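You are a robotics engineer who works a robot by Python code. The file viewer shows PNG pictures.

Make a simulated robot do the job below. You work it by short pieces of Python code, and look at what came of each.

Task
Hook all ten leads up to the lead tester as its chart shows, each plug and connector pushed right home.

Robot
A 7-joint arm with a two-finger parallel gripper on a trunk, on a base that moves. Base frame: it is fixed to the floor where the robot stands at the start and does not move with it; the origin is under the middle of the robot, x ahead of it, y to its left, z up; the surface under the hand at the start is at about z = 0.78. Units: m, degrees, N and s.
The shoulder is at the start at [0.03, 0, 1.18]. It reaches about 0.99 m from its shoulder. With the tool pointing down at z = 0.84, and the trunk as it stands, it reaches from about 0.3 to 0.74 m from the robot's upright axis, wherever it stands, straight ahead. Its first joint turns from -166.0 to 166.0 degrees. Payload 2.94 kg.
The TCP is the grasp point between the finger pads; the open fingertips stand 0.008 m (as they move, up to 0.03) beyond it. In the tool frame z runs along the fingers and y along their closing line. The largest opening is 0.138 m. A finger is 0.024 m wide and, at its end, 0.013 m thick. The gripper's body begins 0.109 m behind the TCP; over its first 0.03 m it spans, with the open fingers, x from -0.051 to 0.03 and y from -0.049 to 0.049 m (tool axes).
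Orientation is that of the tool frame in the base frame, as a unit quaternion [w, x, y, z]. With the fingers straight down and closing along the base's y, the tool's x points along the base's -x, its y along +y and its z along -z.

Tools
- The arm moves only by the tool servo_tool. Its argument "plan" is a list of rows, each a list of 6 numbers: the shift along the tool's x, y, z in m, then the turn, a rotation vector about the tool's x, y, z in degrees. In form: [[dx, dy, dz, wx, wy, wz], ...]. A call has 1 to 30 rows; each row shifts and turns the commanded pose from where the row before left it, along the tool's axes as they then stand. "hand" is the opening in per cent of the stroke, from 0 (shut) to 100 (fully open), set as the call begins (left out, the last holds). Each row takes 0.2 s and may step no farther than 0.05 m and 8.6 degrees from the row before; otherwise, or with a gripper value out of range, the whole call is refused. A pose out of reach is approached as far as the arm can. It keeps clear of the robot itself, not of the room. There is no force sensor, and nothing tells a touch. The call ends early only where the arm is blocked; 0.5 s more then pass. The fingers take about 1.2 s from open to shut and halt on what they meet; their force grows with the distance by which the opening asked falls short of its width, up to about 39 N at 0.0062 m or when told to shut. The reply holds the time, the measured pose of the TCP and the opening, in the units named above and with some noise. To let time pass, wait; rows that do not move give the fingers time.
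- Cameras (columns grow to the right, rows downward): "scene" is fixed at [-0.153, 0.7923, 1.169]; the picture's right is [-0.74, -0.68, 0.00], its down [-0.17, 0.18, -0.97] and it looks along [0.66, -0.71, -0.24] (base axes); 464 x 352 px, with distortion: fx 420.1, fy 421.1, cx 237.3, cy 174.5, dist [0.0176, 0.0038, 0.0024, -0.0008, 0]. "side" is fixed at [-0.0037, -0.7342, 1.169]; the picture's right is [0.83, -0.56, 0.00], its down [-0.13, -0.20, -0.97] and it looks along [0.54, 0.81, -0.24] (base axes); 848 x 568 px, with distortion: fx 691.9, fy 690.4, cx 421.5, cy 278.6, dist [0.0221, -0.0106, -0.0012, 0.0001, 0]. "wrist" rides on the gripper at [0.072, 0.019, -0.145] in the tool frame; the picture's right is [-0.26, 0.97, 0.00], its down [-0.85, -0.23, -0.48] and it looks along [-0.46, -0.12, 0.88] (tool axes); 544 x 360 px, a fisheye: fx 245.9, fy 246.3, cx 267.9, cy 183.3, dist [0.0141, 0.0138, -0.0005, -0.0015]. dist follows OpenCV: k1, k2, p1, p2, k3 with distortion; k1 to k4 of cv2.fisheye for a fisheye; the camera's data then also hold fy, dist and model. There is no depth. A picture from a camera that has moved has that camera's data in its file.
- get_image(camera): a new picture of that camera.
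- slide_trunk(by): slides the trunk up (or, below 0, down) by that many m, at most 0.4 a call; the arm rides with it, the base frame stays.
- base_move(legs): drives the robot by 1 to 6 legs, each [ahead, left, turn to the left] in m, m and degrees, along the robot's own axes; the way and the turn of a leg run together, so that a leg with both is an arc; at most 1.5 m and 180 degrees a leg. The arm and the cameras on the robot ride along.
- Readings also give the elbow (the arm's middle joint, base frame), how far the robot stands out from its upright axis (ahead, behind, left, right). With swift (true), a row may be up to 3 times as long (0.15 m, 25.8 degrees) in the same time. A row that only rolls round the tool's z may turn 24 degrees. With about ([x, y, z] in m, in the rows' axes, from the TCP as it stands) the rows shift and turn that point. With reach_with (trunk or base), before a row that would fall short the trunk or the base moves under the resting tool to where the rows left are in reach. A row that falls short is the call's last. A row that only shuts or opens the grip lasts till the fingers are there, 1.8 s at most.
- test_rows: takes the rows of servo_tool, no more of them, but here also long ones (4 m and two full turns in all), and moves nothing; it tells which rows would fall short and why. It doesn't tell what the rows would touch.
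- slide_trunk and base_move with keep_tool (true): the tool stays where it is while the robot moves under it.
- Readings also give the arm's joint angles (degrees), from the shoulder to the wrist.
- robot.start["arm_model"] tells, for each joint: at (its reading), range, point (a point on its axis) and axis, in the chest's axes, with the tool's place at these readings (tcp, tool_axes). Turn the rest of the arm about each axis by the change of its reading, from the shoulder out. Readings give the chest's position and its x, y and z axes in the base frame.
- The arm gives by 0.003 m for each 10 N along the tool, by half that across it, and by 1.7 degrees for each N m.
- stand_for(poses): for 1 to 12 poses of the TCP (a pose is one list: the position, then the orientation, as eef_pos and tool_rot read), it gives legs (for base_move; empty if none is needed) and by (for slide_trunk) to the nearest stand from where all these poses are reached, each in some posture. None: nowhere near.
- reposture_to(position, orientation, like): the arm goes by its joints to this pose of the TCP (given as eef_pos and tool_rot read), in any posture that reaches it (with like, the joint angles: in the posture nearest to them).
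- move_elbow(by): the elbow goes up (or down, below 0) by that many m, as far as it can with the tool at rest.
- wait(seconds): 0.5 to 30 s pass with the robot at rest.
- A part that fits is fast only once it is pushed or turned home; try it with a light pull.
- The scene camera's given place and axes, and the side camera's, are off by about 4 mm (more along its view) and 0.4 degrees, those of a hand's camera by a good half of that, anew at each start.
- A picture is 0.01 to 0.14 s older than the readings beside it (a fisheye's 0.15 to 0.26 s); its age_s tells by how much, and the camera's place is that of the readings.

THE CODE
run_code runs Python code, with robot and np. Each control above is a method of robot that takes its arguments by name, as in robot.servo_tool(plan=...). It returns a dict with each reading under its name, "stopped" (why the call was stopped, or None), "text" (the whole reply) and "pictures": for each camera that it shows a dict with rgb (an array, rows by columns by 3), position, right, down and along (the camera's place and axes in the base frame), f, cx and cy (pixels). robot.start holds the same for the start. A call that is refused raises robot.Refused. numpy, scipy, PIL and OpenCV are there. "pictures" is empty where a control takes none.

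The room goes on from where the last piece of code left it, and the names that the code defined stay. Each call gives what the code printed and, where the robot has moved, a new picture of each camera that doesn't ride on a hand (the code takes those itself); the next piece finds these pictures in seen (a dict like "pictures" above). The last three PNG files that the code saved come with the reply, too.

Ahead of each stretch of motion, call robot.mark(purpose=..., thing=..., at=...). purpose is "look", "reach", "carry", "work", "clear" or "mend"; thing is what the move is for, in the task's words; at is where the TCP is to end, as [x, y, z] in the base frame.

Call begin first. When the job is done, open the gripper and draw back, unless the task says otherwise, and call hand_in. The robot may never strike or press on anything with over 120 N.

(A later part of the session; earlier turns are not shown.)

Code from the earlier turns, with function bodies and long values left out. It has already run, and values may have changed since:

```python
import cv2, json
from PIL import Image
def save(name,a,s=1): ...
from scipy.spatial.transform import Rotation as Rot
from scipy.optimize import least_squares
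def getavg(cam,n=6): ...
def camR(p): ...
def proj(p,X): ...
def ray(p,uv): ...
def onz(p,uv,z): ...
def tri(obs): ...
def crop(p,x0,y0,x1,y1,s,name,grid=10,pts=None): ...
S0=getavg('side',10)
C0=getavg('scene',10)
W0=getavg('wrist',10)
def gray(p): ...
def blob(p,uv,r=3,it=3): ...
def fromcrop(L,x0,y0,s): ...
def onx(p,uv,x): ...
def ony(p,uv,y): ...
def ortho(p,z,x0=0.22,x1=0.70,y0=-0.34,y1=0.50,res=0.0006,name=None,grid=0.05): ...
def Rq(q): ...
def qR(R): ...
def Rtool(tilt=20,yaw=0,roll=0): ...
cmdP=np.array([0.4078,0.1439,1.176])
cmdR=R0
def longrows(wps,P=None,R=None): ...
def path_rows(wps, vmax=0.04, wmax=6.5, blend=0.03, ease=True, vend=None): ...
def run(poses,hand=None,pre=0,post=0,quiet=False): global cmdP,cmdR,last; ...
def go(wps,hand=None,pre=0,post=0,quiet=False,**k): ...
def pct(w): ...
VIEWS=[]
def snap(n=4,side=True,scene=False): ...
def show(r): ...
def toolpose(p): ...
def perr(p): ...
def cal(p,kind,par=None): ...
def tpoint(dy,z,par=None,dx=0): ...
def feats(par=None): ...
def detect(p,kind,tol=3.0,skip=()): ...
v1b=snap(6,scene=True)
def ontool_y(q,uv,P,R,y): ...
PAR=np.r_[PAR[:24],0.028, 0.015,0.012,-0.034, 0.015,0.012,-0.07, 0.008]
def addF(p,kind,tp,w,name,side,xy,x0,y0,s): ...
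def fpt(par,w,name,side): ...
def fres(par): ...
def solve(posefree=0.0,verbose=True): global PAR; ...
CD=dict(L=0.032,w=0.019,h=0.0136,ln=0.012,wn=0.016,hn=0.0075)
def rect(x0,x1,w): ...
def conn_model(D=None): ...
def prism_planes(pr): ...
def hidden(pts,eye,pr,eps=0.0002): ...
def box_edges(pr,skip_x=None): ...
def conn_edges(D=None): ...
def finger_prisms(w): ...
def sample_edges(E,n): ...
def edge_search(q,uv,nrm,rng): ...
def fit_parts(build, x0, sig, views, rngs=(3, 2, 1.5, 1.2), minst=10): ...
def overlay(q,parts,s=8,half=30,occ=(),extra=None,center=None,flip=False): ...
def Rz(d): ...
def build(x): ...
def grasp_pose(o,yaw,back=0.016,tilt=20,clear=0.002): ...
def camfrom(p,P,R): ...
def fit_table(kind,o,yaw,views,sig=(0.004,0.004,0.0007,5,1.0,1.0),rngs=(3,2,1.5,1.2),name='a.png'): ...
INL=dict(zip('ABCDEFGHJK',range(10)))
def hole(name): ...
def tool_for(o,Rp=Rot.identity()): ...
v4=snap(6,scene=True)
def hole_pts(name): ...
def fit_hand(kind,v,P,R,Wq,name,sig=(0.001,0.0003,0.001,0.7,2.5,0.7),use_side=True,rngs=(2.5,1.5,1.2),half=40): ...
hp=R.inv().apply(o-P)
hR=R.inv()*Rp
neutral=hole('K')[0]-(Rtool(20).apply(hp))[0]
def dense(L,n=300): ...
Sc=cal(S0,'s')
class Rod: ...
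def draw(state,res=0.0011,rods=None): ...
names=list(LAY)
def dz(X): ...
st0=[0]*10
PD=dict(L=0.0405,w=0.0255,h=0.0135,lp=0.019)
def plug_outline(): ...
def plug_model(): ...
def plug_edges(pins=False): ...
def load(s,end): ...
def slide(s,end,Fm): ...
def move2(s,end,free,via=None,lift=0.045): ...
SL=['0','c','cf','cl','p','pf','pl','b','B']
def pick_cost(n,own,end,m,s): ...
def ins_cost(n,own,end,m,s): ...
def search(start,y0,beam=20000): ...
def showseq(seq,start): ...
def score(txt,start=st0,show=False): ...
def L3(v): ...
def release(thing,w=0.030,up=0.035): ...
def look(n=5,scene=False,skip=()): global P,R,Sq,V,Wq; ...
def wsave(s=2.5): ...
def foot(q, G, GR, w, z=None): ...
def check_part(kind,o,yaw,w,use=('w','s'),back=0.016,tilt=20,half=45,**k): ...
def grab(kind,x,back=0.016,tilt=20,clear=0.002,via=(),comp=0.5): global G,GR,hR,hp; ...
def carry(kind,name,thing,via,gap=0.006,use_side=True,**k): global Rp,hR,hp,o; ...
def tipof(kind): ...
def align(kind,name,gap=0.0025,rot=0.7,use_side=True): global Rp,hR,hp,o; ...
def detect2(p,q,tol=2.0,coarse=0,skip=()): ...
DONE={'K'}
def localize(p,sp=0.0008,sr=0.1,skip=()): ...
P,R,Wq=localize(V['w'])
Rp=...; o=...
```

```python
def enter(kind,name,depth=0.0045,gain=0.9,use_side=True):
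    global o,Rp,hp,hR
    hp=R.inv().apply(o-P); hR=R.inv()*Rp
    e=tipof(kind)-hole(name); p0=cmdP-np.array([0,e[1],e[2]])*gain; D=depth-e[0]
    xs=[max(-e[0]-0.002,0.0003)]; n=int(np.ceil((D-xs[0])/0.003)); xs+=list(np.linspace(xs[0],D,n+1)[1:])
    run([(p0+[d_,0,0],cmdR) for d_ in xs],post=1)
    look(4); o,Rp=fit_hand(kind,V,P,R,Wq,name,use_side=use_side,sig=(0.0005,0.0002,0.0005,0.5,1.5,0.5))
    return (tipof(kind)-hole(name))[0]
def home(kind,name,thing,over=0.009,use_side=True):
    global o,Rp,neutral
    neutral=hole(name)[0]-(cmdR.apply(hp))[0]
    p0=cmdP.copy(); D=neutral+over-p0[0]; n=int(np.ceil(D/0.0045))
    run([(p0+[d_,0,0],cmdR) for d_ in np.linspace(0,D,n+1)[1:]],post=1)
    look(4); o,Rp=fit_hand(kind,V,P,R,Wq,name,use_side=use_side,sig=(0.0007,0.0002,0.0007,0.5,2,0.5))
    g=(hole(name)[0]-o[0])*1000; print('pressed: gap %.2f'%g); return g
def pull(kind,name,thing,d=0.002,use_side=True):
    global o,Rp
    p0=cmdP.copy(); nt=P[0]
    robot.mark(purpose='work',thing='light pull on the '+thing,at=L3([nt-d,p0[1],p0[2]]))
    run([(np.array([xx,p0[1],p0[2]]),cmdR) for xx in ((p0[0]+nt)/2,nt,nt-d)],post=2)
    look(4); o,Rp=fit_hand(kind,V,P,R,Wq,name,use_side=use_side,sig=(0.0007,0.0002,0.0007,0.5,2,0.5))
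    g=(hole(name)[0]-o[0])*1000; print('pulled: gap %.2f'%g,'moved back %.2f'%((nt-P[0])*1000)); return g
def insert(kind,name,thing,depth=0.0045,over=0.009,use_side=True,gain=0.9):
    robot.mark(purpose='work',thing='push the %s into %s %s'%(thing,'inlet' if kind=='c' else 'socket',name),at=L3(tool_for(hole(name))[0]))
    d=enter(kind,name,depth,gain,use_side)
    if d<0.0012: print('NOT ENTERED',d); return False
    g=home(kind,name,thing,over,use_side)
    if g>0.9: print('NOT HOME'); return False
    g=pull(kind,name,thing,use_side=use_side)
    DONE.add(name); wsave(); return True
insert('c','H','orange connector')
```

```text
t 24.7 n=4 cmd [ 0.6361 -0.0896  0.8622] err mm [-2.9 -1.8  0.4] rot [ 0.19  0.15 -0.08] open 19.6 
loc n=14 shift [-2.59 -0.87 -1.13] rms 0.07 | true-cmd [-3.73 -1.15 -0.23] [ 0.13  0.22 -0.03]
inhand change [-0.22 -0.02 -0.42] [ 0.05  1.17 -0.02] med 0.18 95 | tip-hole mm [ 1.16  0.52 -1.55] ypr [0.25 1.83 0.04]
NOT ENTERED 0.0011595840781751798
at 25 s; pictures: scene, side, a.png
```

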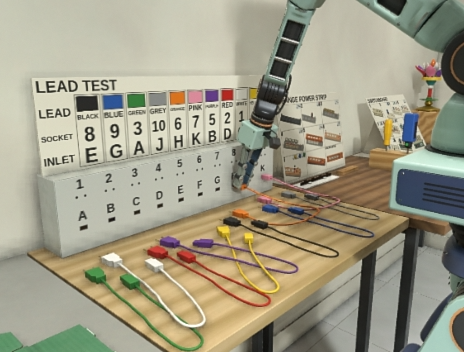

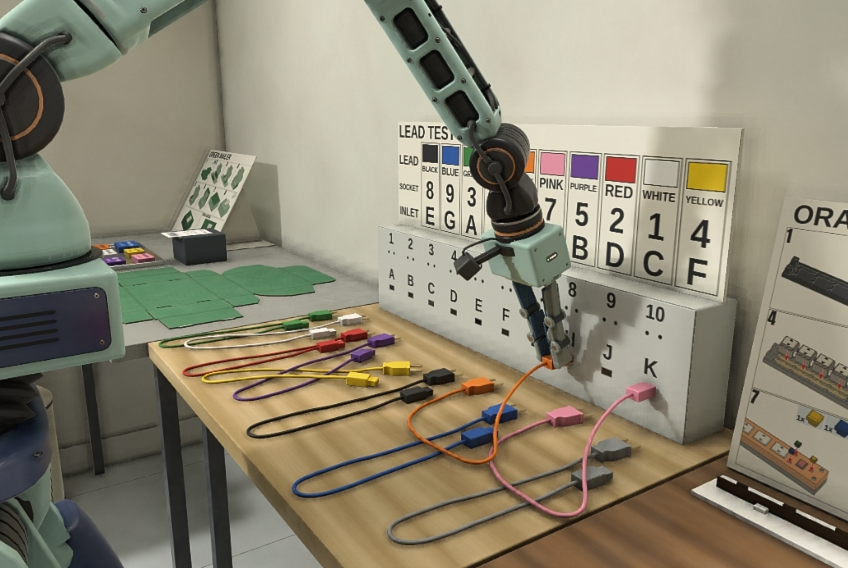

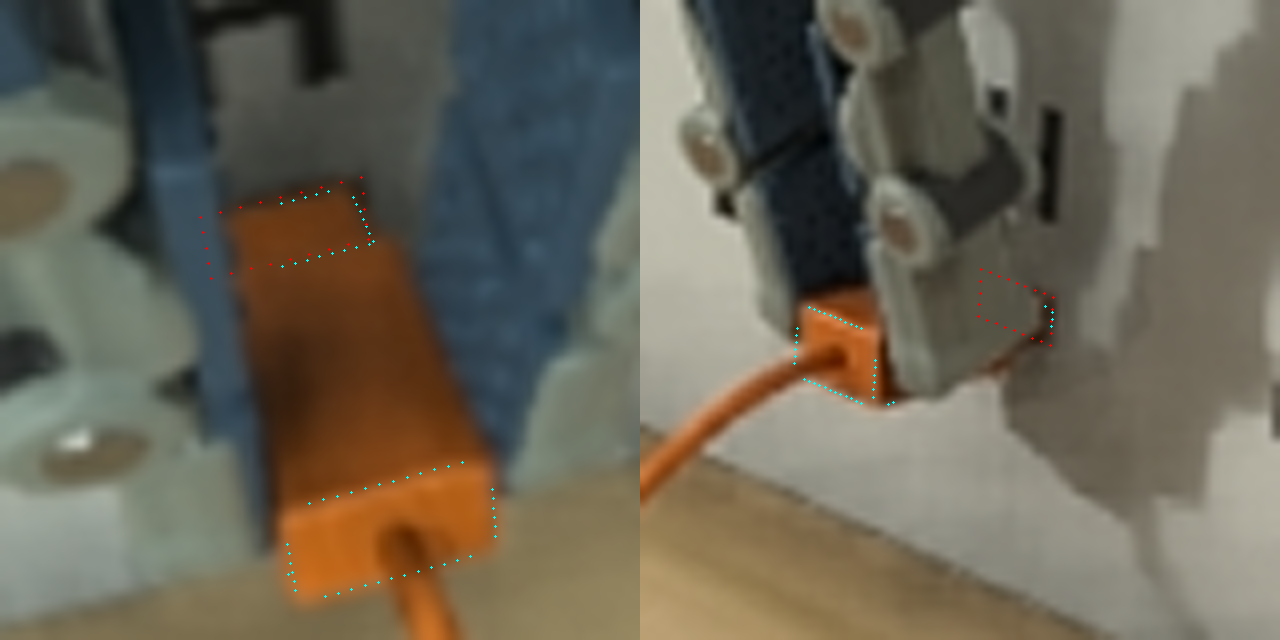

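```python
last=robot.wait(seconds=0.5); print(show(last))
look(8); o,Rp=fit_hand('c',V,P,R,Wq,'H',sig=(0.0005,0.0002,0.0005,0.5,1.5,0.5))
def zoomw(v,s=16):
    return crop(v['w'],245,130,295,200,s,None,0)[::-1,::-1]
Image.fromarray(np.hstack([zoomw(v4,11),zoomw(VIEWS[-3],11),zoomw(V,11)])).save('b.png')
def zooms(v,c,s=14): 
    u=proj(Sc,c)[0].astype(int); return crop(v['s'],u[0]-32,u[1]-15,u[0]+12,u[1]+25,s,None,0)
Image.fromarray(np.hstack([zooms(v4,hole('K'),12),zooms(VIEWS[-3],hole('H'),12),zooms(V,hole('H'),12)])).save('c.png')
```

```text
(array([-2.9, -1.8,  0.4]), array([ 0.07,  0.15, -0.11]), 0.0196)
loc n=14 shift [-1.29 -1.19 -1.1 ] rms 0.06 | true-cmd [-2.39 -1.38 -0.25] [ 0.06  0.19 -0.1 ]
inhand change [-0.44  0.05 -0.84] [-0.14  2.01  0.02] med 0.10 93 | tip-hole mm [ 2.28  0.24 -2.16] ypr [-0.01  2.64  0.01]
at 25 s; pictures: scene, side, a.png, b.png, c.png
```

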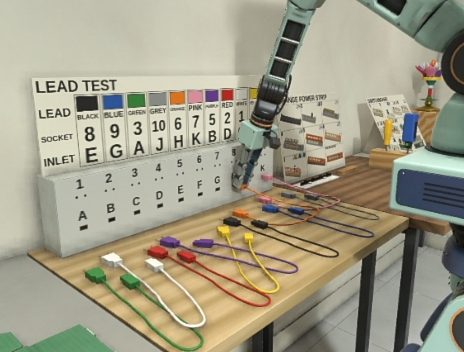

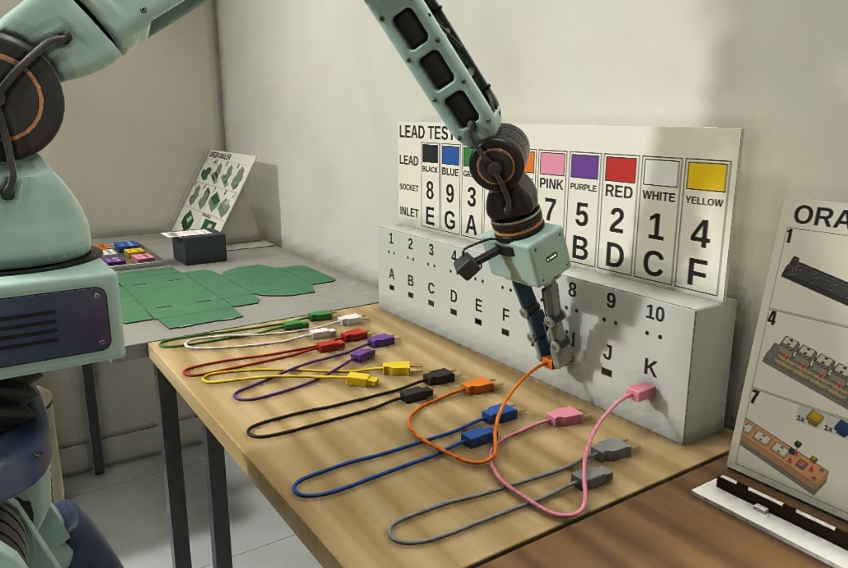

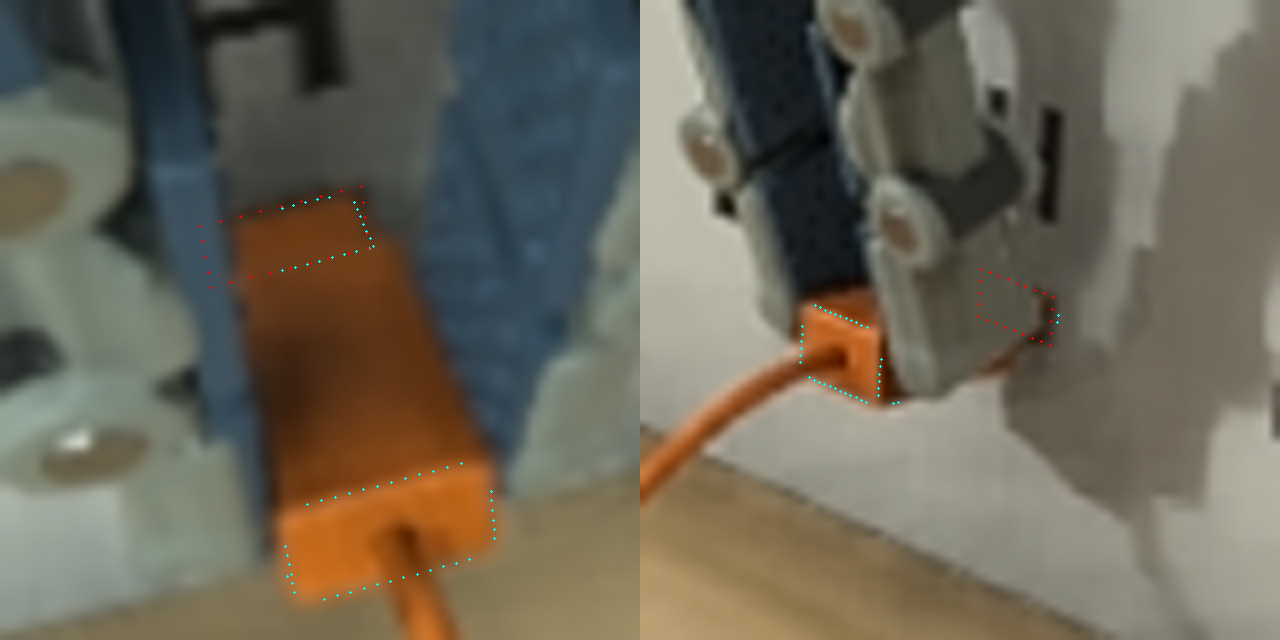

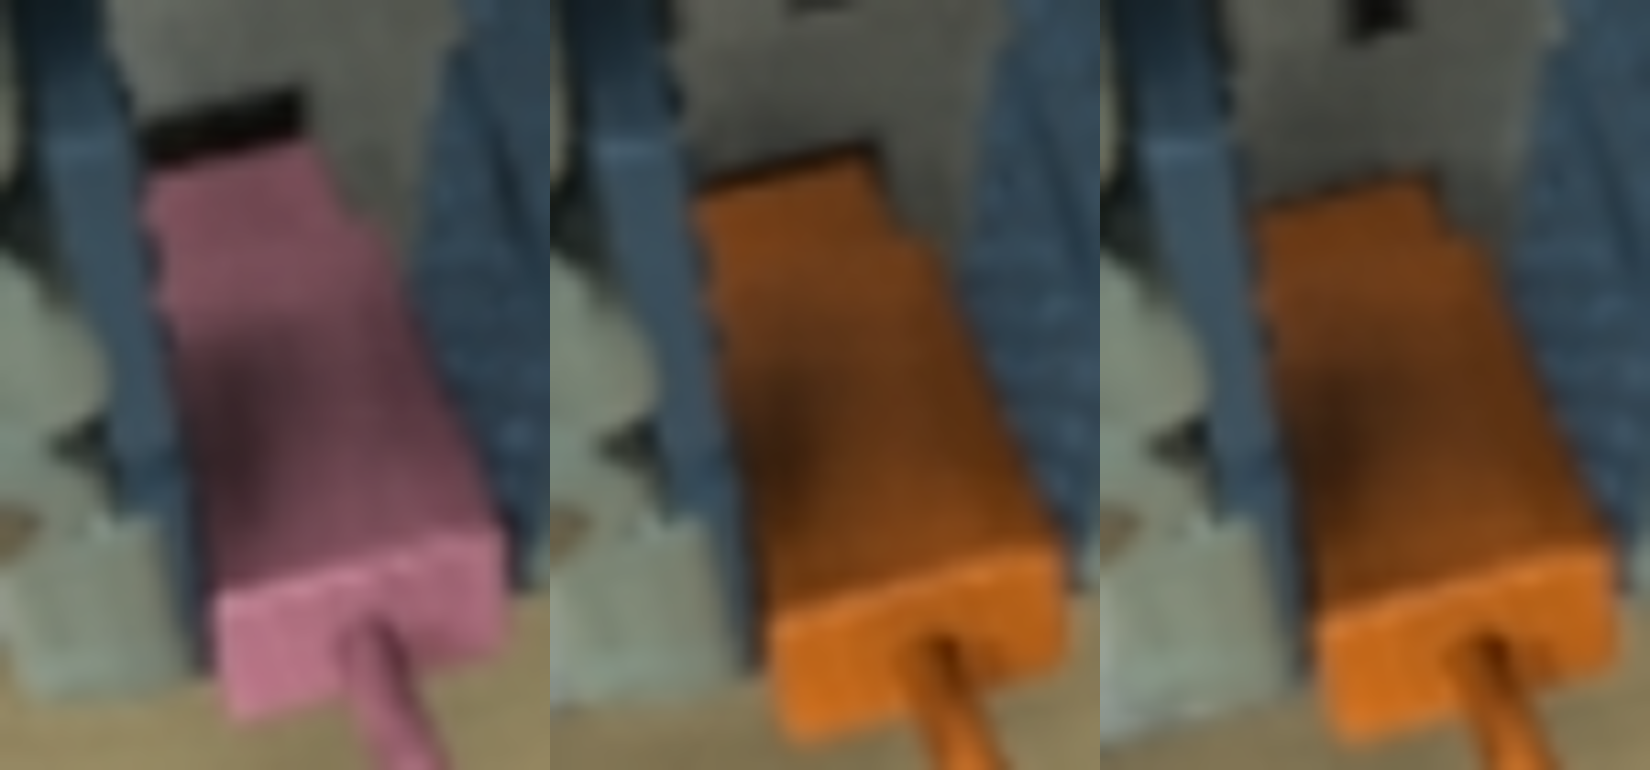

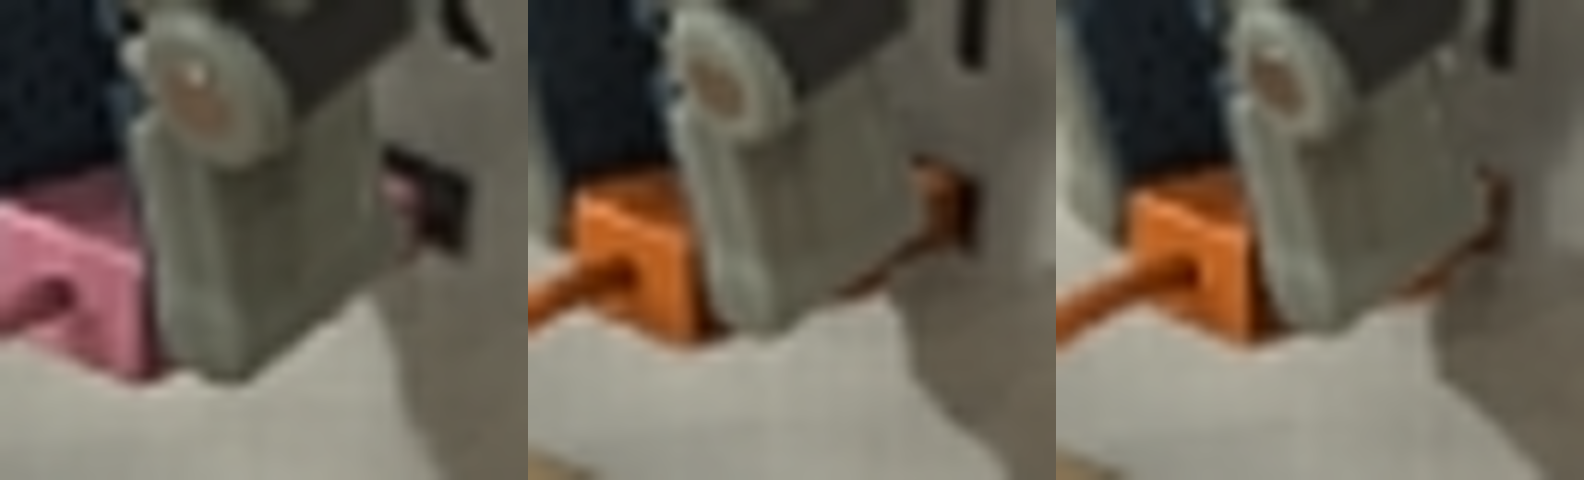

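```python
TESTER=(np.zeros(3),Rot.identity(),[(np.array([[PAR[18]-0.0002,-0.28],[0.745,-0.28],[0.745,0.438],[PAR[18]-0.0002,0.438]]),0.78,0.948)])
def fit_hand(kind,v,P,R,Wq,name,sig=(0.0007,0.0002,0.0006,0.5,2.0,0.5),use_side=True,rngs=(2.5,1.5,1.2),half=40):
    E,M=(conn_edges(),conn_model()) if kind=='c' else (plug_edges(),plug_model())
    occ=[(P,R,finger_prisms(last['opening'])),TESTER]
    o0=P+R.apply(hp); R0_=R*hR; c=np.array([0.016,0,0])
    def build(x):
        Rr=R0_*Rot.from_euler('ZYX',x[3:6],degrees=True)
        return [(o0+x[:3]-R0_.apply(c)+Rr.apply(c),Rr,E,M)]
    views=[(Wq,occ,1)]+([(cal(v['s'],'s'),occ,0.7)] if use_side else [])
    x,sd,med,n=fit_parts(build,np.zeros(6),sig,views,rngs)
    o,Rp=build(x)[0][:2]
    ln=CD['ln'] if kind=='c' else PD['lp']
    tip=o+Rp.apply([ln,0,0])
    print('  inhand change',np.round(x[:3]*1000,2),np.round(x[3:],2),'med %.2f'%med,n,'| tip-hole',np.round((tip-hole(name))*1000,2),'ypr',np.round(Rp.as_euler('ZYX',degrees=True),2),'| rigid',np.round((o0+R0_.apply([ln,0,0])-hole(name))*1000,2))
    ex=hole_pts(name)
    if kind=='p': ex=np.vstack([ex]+[o+Rp.apply([[ln*t,s*0.0095,0] for t in (0.5,0.75,1)]) for s in (1,-1)])
    ims=[overlay(Wq,build(x),8,half,occ,ex,flip=True,center=o),overlay(cal(v['s'],'s'),build(x),8,half,occ,ex,center=o)]
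    Image.fromarray(np.hstack(ims)).save('a.png')
    return o,Rp
g=home('c','H','orange connector')
if g<0.9: pull('c','H','orange connector'); DONE.add('H')
wsave()
```

```text
t 26.3 n=5 cmd [ 0.6524 -0.0896  0.8622] err mm [-9.  -1.6  0.7] rot [ 0.3   0.85 -0.06] open 19.6 
loc n=14 shift [-2.44  0.42 -0.91] rms 0.09 | true-cmd [-9.48 -1.51  0.11] [ 0.16  0.72 -0.08]
  inhand change [-0.26 -0.02  0.37] [0.02 0.19 0.06] med 0.13 86 | tip-hole [11.4   0.15 -0.61] ypr [0.17 1.34 0.15] | rigid [11.66  0.16 -0.89]
pressed: gap 1.10
at 26 s; pictures: scene, side, a.png, w.png
```

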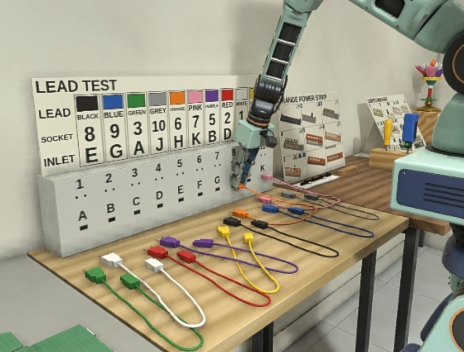

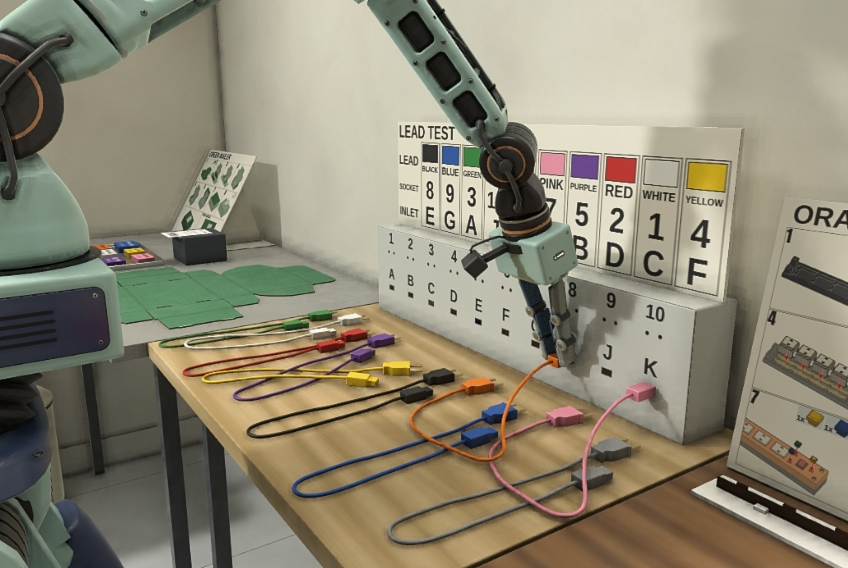

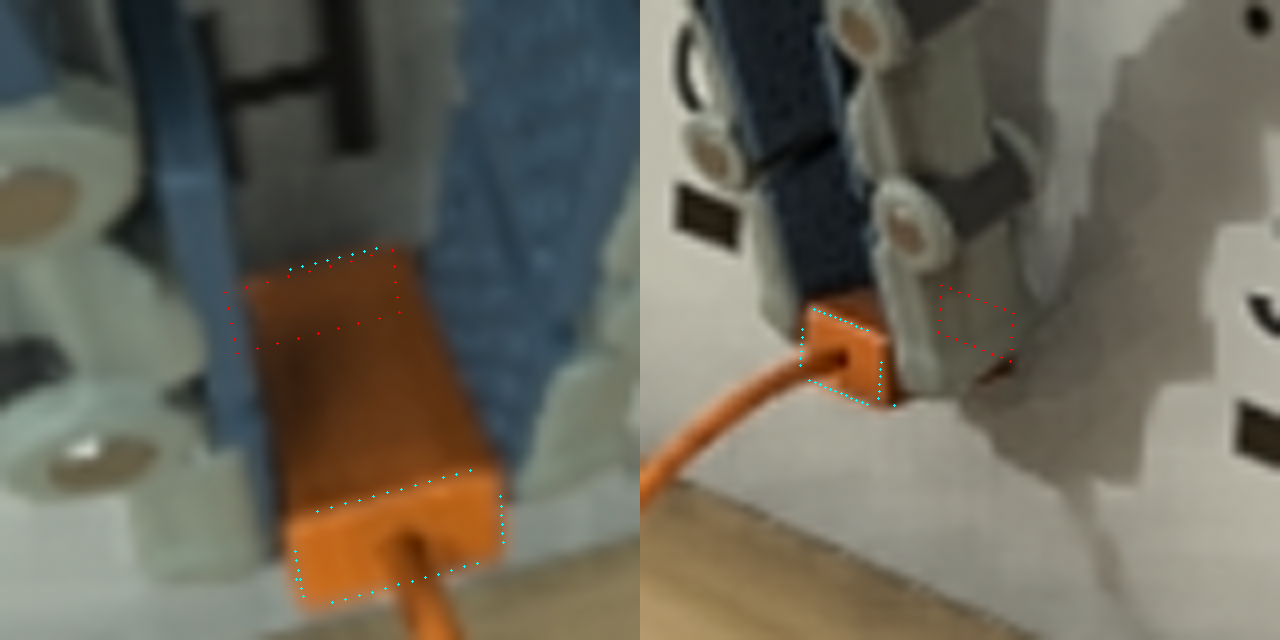

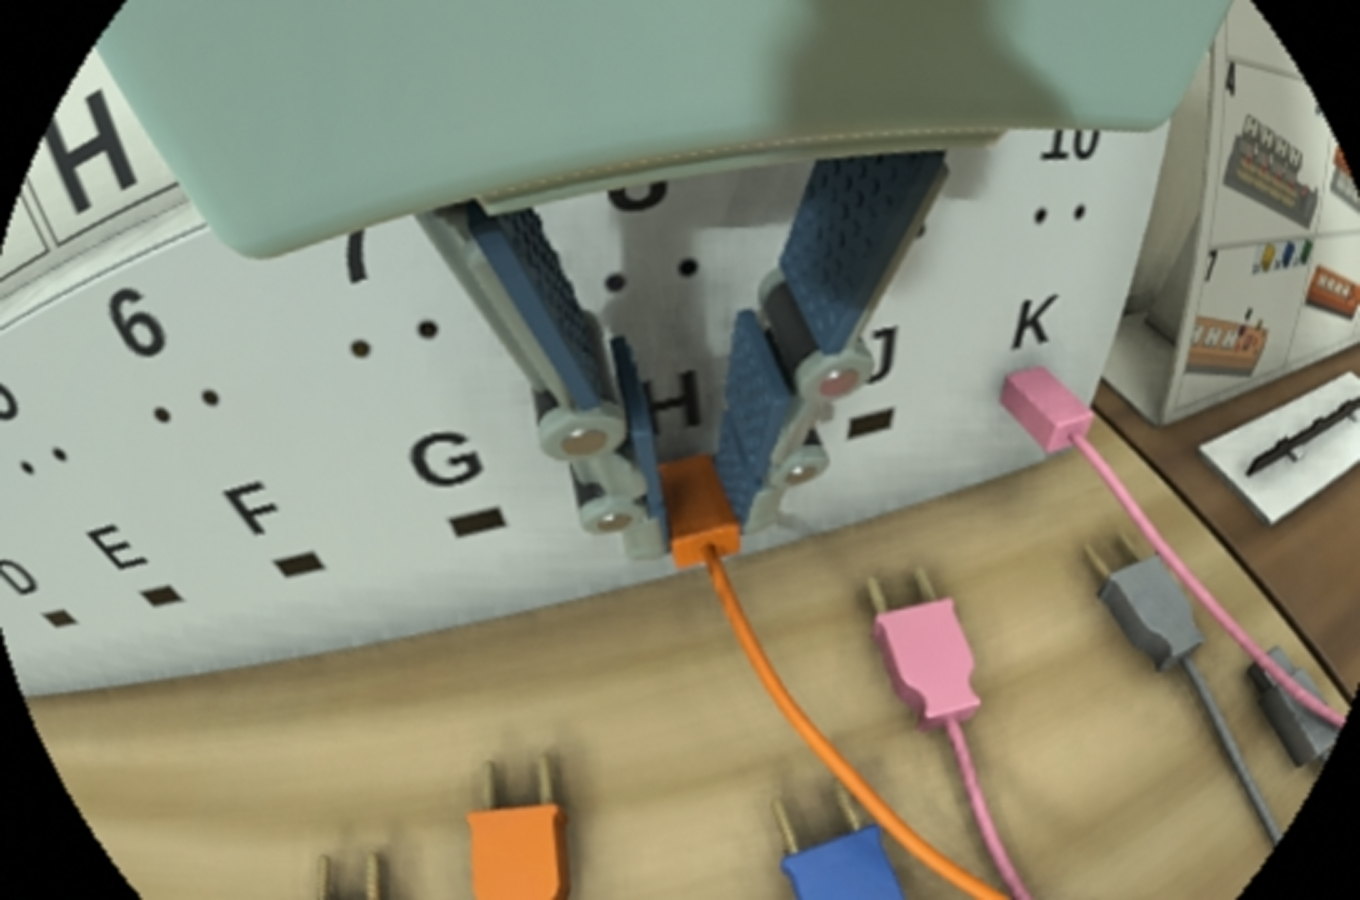

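```python
last=robot.wait(seconds=0.5); print(show(last))
look(6); o,Rp=fit_hand('c',V,P,R,Wq,'H'); g=(hole('H')[0]-o[0])*1000; print(g)
def pull(kind,name,thing,d=0.002,use_side=True):
    global o,Rp
    p0=cmdP.copy(); nt=P[0]
    robot.mark(purpose='work',thing='light pull on the '+thing,at=L3([nt-d,p0[1],p0[2]]))
    run([(np.array([xx,p0[1],p0[2]]),cmdR) for xx in ((p0[0]+nt)/2,nt,nt-d)],post=3)
    look(4); o,Rp=fit_hand(kind,V,P,R,Wq,name,use_side=use_side)
    g=(hole(name)[0]-o[0])*1000; print('pulled: gap %.2f'%g,'moved back %.2f'%((nt-P[0])*1000)); return g
if g<0.6: pull('c','H','orange connector'); DONE.add('H')
```

```text
(array([-9. , -1.6,  0.7]), array([ 0.19,  0.74, -0.08]), 0.0196)
loc n=14 shift [-1.48  0.33 -0.9 ] rms 0.11 | true-cmd [-8.49 -1.53  0.17] [ 0.19  0.82 -0.04]
  inhand change [-0.16 -0.02 -0.01] [-0.11  0.64  0.13] med 0.11 79 | tip-hole [12.43  0.1  -1.24] ypr [0.09 1.9  0.24] | rigid [12.6   0.18 -0.9 ]
0.06074518368415216
t 28.1 n=6 cmd [ 0.6419 -0.0896  0.8622] err mm [ 1.9 -1.6 -1. ] rot [ 0.07 -0.43 -0.11] open 19.6 
loc n=14 shift [-0.54 -0.82 -0.28] rms 0.09 | true-cmd [ 1.33 -1.38 -0.47] [-0.01 -0.29 -0.06]
  inhand change [-0.38  0.05  0.05] [-0.14  1.13  0.06] med 0.10 79 | tip-hole [12.1   0.2  -1.29] ypr [ 0.04  1.28 -0.03] | rigid [12.49  0.22 -0.77]
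pulled: gap 0.40 moved back 0.67
at 28 s; pictures: scene, side, a.png
```

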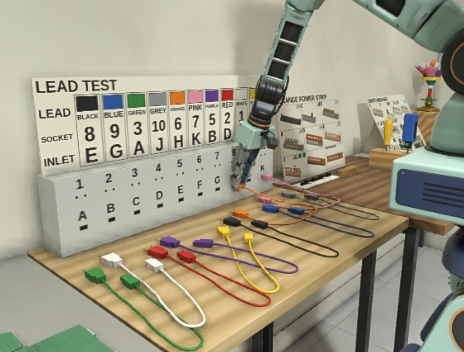

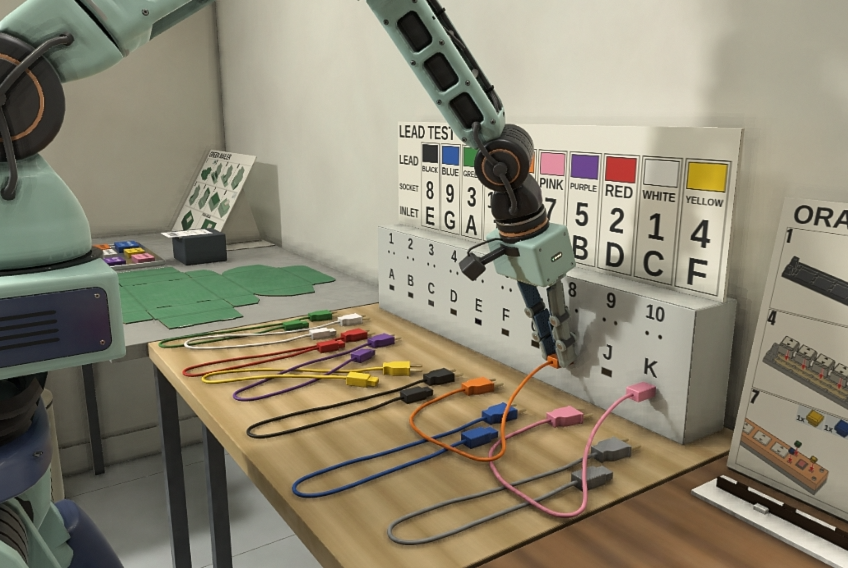

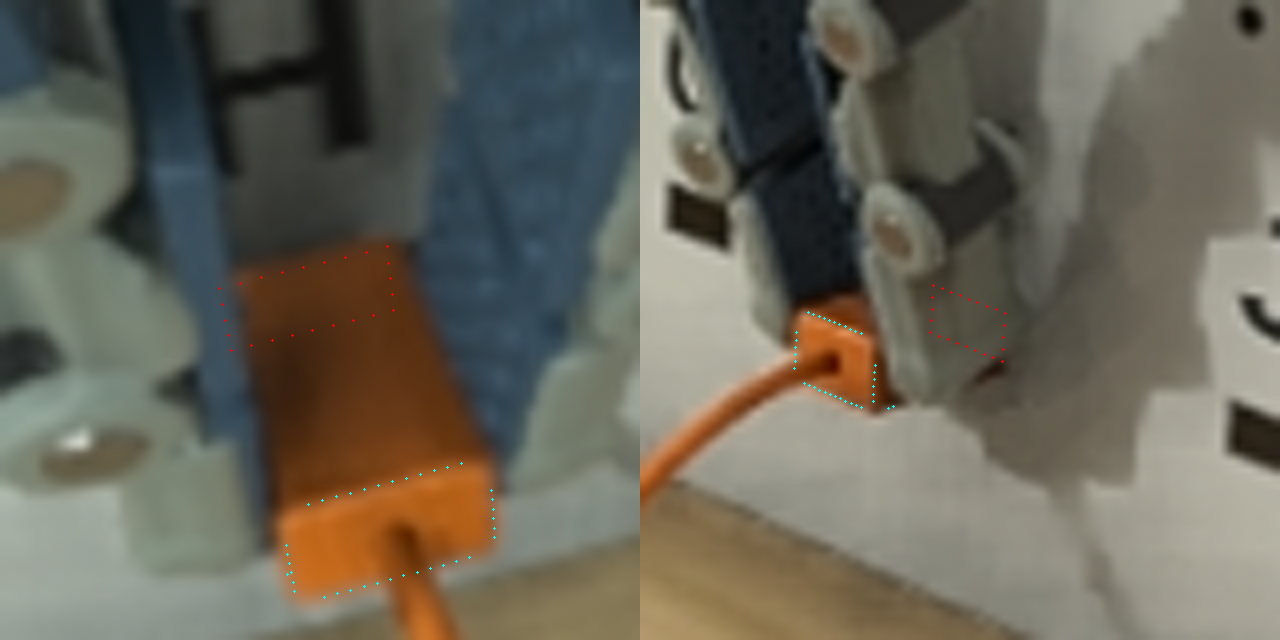

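```python
st1=list(st0); st1[names.index('orange')]=3
res_=search(st1,-0.09,4000)
seen_=set()
for c,seq,_ in res_[:400]:
    key=tuple((i,e) for i,e,ns,v in seq[:3])
    if key in seen_: continue
    seen_.add(key); print('%.1f'%c,' '.join('%s.%s[%s](%.1f)'%(names[i],'cp'[e],SL[ns],v) for i,e,ns,v in seq))
t2='red.cf purple.pl purple.c white.cl red.p green.cl white.p green.p yellow.p'
score('black.cf black.p yellow.cf orange.p blue.c pink.p grey.p grey.c blue.p '+t2,st1,True)
score('black.c black.p yellow.cf orange.p blue.c pink.p grey.p grey.c blue.p '+t2,st1,True)
score('blue.c pink.p grey.p grey.c blue.p black.c yellow.cf orange.p black.p '+t2,st1,True);
```

```text
29.1 purple.c[c](0.1) black.c[c](1.2) yellow.c[cf](0.2) orange.p[b](0.2) blue.c[c](3.1) pink.p[b](0.0) grey.p[p](1.0) grey.c[B](1.4) blue.p[b](7.4) black.p[b](4.0) red.c[cf](1.2) purple.p[b](1.2) white.c[cl](0.3) red.p[b](3.1) green.c[cl](0.0) white.p[b](2.3) green.p[b](0.0) yellow.p[b](0.5)
29.4 purple.c[cl](0.1) red.p[pf](1.0) black.c[c](1.2) yellow.c[cf](0.2) orange.p[b](0.2) blue.c[c](3.1) pink.p[b](0.0) grey.p[p](1.0) grey.c[B](1.4) blue.p[b](7.4) black.p[b](4.0) red.c[B](1.2) yellow.p[b](0.5) purple.p[b](2.8) white.c[cl](1.2) green.c[cl](0.0) white.p[b](2.3) green.p[b](0.0)
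30.0 yellow.c[cl](0.2) orange.p[b](2.3) black.c[c](0.9) blue.c[c](3.1) pink.p[b](0.0) grey.p[p](1.0) grey.c[B](1.4) blue.p[b](7.4) black.p[b](3.4) purple.p[p](0.0) red.c[cf](1.2) purple.c[B](2.1) white.c[cl](0.4) red.p[b](2.6) green.c[cl](0.0) white.p[b](2.3) green.p[b](0.0) yellow.p[b](0.0)
30.6 purple.c[cl](0.1) red.c[cl](1.2) red.p[b](0.5) yellow.p[p](0.1) yellow.c[B](1.7) orange.p[b](0.0) black.c[c](0.3) blue.c[c](3.1) pink.p[b](0.0) grey.p[p](1.0) grey.c[B](1.4) blue.p[b](7.3) black.p[b](5.4) purple.p[b](2.9) white.c[cl](1.3) green.c[cl](0.0) white.p[b](2.3) green.p[b](0.0)
30.7 purple.c[cl](0.1) red.p[pf](1.0) red.c[B](1.2) yellow.p[p](0.1) yellow.c[B](1.6) orange.p[b](0.0) black.c[c](0.3) blue.c[c](3.1) pink.p[b](0.0) grey.p[p](1.0) grey.c[B](1.4) blue.p[b](7.3) black.p[b](5.4) purple.p[b](2.8) white.c[cl](1.2) green.c[cl](0.0) white.p[b](2.3) green.p[b](0.0)
31.4 black.p[p](0.0) yellow.c[c](0.2) purple.c[cl](0.1) red.p[pf](1.0) red.c[B](1.2) yellow.p[b](0.0) orange.p[b](0.0) black.c[B](4.6) purple.p[b](2.8) white.c[cl](1.2) green.c[cl](0.0) white.p[b](2.3) green.p[b](0.0) blue.c[c](4.8) pink.p[b](0.0) grey.p[p](1.0) grey.c[B](1.4) blue.p[b](9.1)
31.4 black.p[p](0.0) purple.c[cl](0.1) red.c[cl](1.2) red.p[b](0.5) yellow.c[c](0.2) yellow.p[b](0.0) orange.p[b](0.0) black.c[B](4.6) purple.p[b](2.9) blue.c[c](4.8) pink.p[b](0.0) grey.p[p](1.0) grey.c[B](1.4) blue.p[b](9.1) white.c[cl](1.3) green.c[cl](0.0) white.p[b](2.3) green.p[b](0.0)
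32.6 yellow.c[c](0.2) orange.p[b](2.3) blue.c[cf](3.1) black.p[pf](2.6) pink.p[b](0.9) grey.p[p](1.0) grey.c[B](1.7) black.c[B](2.2) purple.p[p](0.0) red.c[cf](1.2) purple.c[B](2.0) white.c[cl](0.4) red.p[b](2.6) green.c[cl](0.0) white.p[b](2.3) green.p[b](0.0) yellow.p[b](0.0) blue.p[b](8.6)
35.4 black.c[cf](1.2) purple.p[p](0.0) red.c[cf](1.2) purple.c[B](2.2) white.c[cl](0.4) red.p[b](2.6) green.c[cl](0.0) white.p[b](2.3) green.p[b](0.0) blue.c[c](2.9) pink.p[b](1.3) grey.p[p](1.0) grey.c[B](1.4) blue.p[b](6.0) black.p[b](3.0) yellow.p[pf](0.4) yellow.c[B](2.7) orange.p[b](5.3)
black.cf {'orange': 1.2}
black.p {'black': 3.0}
orange.p {'black': 1.8}
blue.c {'black': 1.7, 'orange': 0.8, 'pink': 2.3}
grey.c {'grey': 1.1}
blue.p {'yellow': 0.6, 'black': 1.7, 'orange': 2.4, 'blue': 1.4, 'pink': 2.5, 'grey': 0.5}
red.cf {'red': 1.2}
purple.c {'red': 0.6, 'purple': 0.8, 'yellow': 1.1, 'black': 0.6}
red.p {'white': 0.5, 'purple': 1.8, 'yellow': 0.4}
white.p {'green': 2.3}
34.2 black.c(1.2) black.p(3.0) yellow.c(0.8) orange.p(2.0) blue.c(4.8) pink.p(0.0) grey.p(1.0) grey.c(1.4) blue.p(9.1) red.c(1.2) purple.p(0.7) purple.c(3.1) white.c(0.4) red.p(2.7) green.c(0.0) white.p(2.3) green.p(0.0) yellow.p(0.5)
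black.c {'orange': 1.2}
black.p {'black': 1.3}
orange.p {'black': 1.8}
blue.c {'black': 1.7, 'orange': 0.8, 'pink': 2.3}
grey.c {'grey': 1.1}
blue.p {'yellow': 0.6, 'black': 1.7, 'orange': 2.4, 'blue': 1.4, 'pink': 2.5, 'grey': 0.5}
red.cf {'red': 1.2}
purple.c {'red': 0.6, 'purple': 0.8, 'yellow': 1.1, 'black': 0.6}
red.p {'white': 0.5, 'purple': 1.8, 'yellow': 0.4}
white.p {'green': 2.3}
32.6 black.c(1.2) black.p(1.3) yellow.c(0.8) orange.p(2.0) blue.c(4.8) pink.p(0.0) grey.p(1.0) grey.c(1.4) blue.p(9.1) red.c(1.2) purple.p(0.7) purple.c(3.1) white.c(0.4) red.p(2.7) green.c(0.0) white.p(2.3) green.p(0.0) yellow.p(0.5)
blue.c {'orange': 0.6, 'pink': 2.3}
pink.p {'orange': 1.3}
grey.c {'grey': 1.1}
blue.p {'orange': 1.1, 'blue': 1.4, 'pink': 2.5, 'grey': 0.5}
black.c {'orange': 1.2, 'blue': 1.8}
orange.p {'blue': 2.2, 'pink': 1.3}
black.p {'yellow': 1.6, 'black': 1.3, 'orange': 1.1}
red.cf {'red': 1.2}
purple.c {'red': 0.6, 'purple': 0.8, 'yellow': 1.1, 'black': 0.6}
red.p {'white': 0.5, 'purple': 1.8, 'yellow': 0.4}
white.p {'green': 2.3}
33.9 blue.c(2.9) pink.p(1.3) grey.p(1.0) grey.c(1.4) blue.p(5.6) black.c(3.0) yellow.c(0.2) orange.p(3.7) black.p(4.0) red.c(1.2) purple.p(0.7) purple.c(3.1) white.c(0.4) red.p(2.7) green.c(0.0) white.p(2.3) green.p(0.0) yellow.p(0.5)
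at 28 s; pictures: none, as the robot has not moved
```

```python
score('red.cf purple.cf red.p yellow.p yellow.c orange.p black.cf purple.p black.p blue.c pink.p grey.p grey.c blue.p white.cl green.cl white.p green.p',st1,True)
Cq=cal(C0,'c'); Sq0=cal(S0,'s'); P0_,R0__,W0q=localize(W0); P1_,R1_,W1q=localize(v1b['w'])
x=fit_table('c',[0.487,0.262],-1,[(Cq,[],1),(W0q,[],1),(W1q,[],1)],name='b.png')
release('orange connector',w=0.027)
G,GR=grasp_pose(x[:2],x[3])
robot.mark(purpose='reach',thing='red connector',at=L3(G))
go([([0.56,0.03,0.90],GR),(G+[0,-0.02,0.07],GR),(G+[0,0,0.028],GR)],post=3)
look(scene=True); x=check_part('c',x[:2],x[3],0.027,use=('w','c')); wsave()
```

```text
red.cf {'red': 1.2}
purple.cf {'red': 1.0}
red.p {'purple': 3.7}
yellow.c {'red': 0.8, 'purple': 0.7, 'yellow': 0.9}
purple.p {'red': 1.4, 'purple': 3.0}
black.p {'yellow': 2.5, 'black': 3.0, 'orange': 1.1}
blue.c {'black': 1.7, 'orange': 0.8, 'pink': 2.3}
grey.c {'grey': 1.1}
blue.p {'yellow': 0.5, 'black': 1.7, 'orange': 2.4, 'blue': 1.4, 'pink': 2.5, 'grey': 0.5}
white.cl {'red': 1.0}
white.p {'green': 2.3}
39.6 red.c(1.2) purple.c(1.0) red.p(3.8) yellow.p(0.1) yellow.c(2.4) orange.p(0.0) black.c(0.3) purple.p(4.5) black.p(6.5) blue.c(4.8) pink.p(0.0) grey.p(1.0) grey.c(1.4) blue.p(9.1) white.c(1.3) green.c(0.0) white.p(2.3) green.p(0.0)
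loc n=16 shift [0.28 0.15 0.41] rms 0.07 | true-cmd [-233.92  234.04  314.02] [-0.13 21.08  0.13]
loc n=22 shift [ 0.02 -0.03 -0.45] rms 0.04 | true-cmd [-171.8   -19.63  123.81] [-0.03  1.31  0.3 ]
part [0.4867 0.2626 0.7862] yaw,pitch,roll [-4.8 -1.1 -0.3] med 0.13 468
t 29.5 n=4 cmd [ 0.6293 -0.0896  0.8948] err mm [-0.7 -0.7 -0.5] rot [-0.29 -0.07 -0.06] open 26.8 
t 32.8 n=16 cmd [0.4606 0.2647 0.842 ] err mm [-0.1 -1.7  0.9] rot [0.13 0.28 0.12] open 26.8 
loc n=4 shift [-0.01 -1.02  0.39] rms 0.03 | true-cmd [-0.95 -1.24  0.66] [-0.02  0.19  0.04]
part [0.4867 0.2626 0.7861] yaw,pitch,roll [-4.4 -0.6 -1.1] med 0.11 257
at 33 s; pictures: scene, side, b.png, a.png, w.png
```

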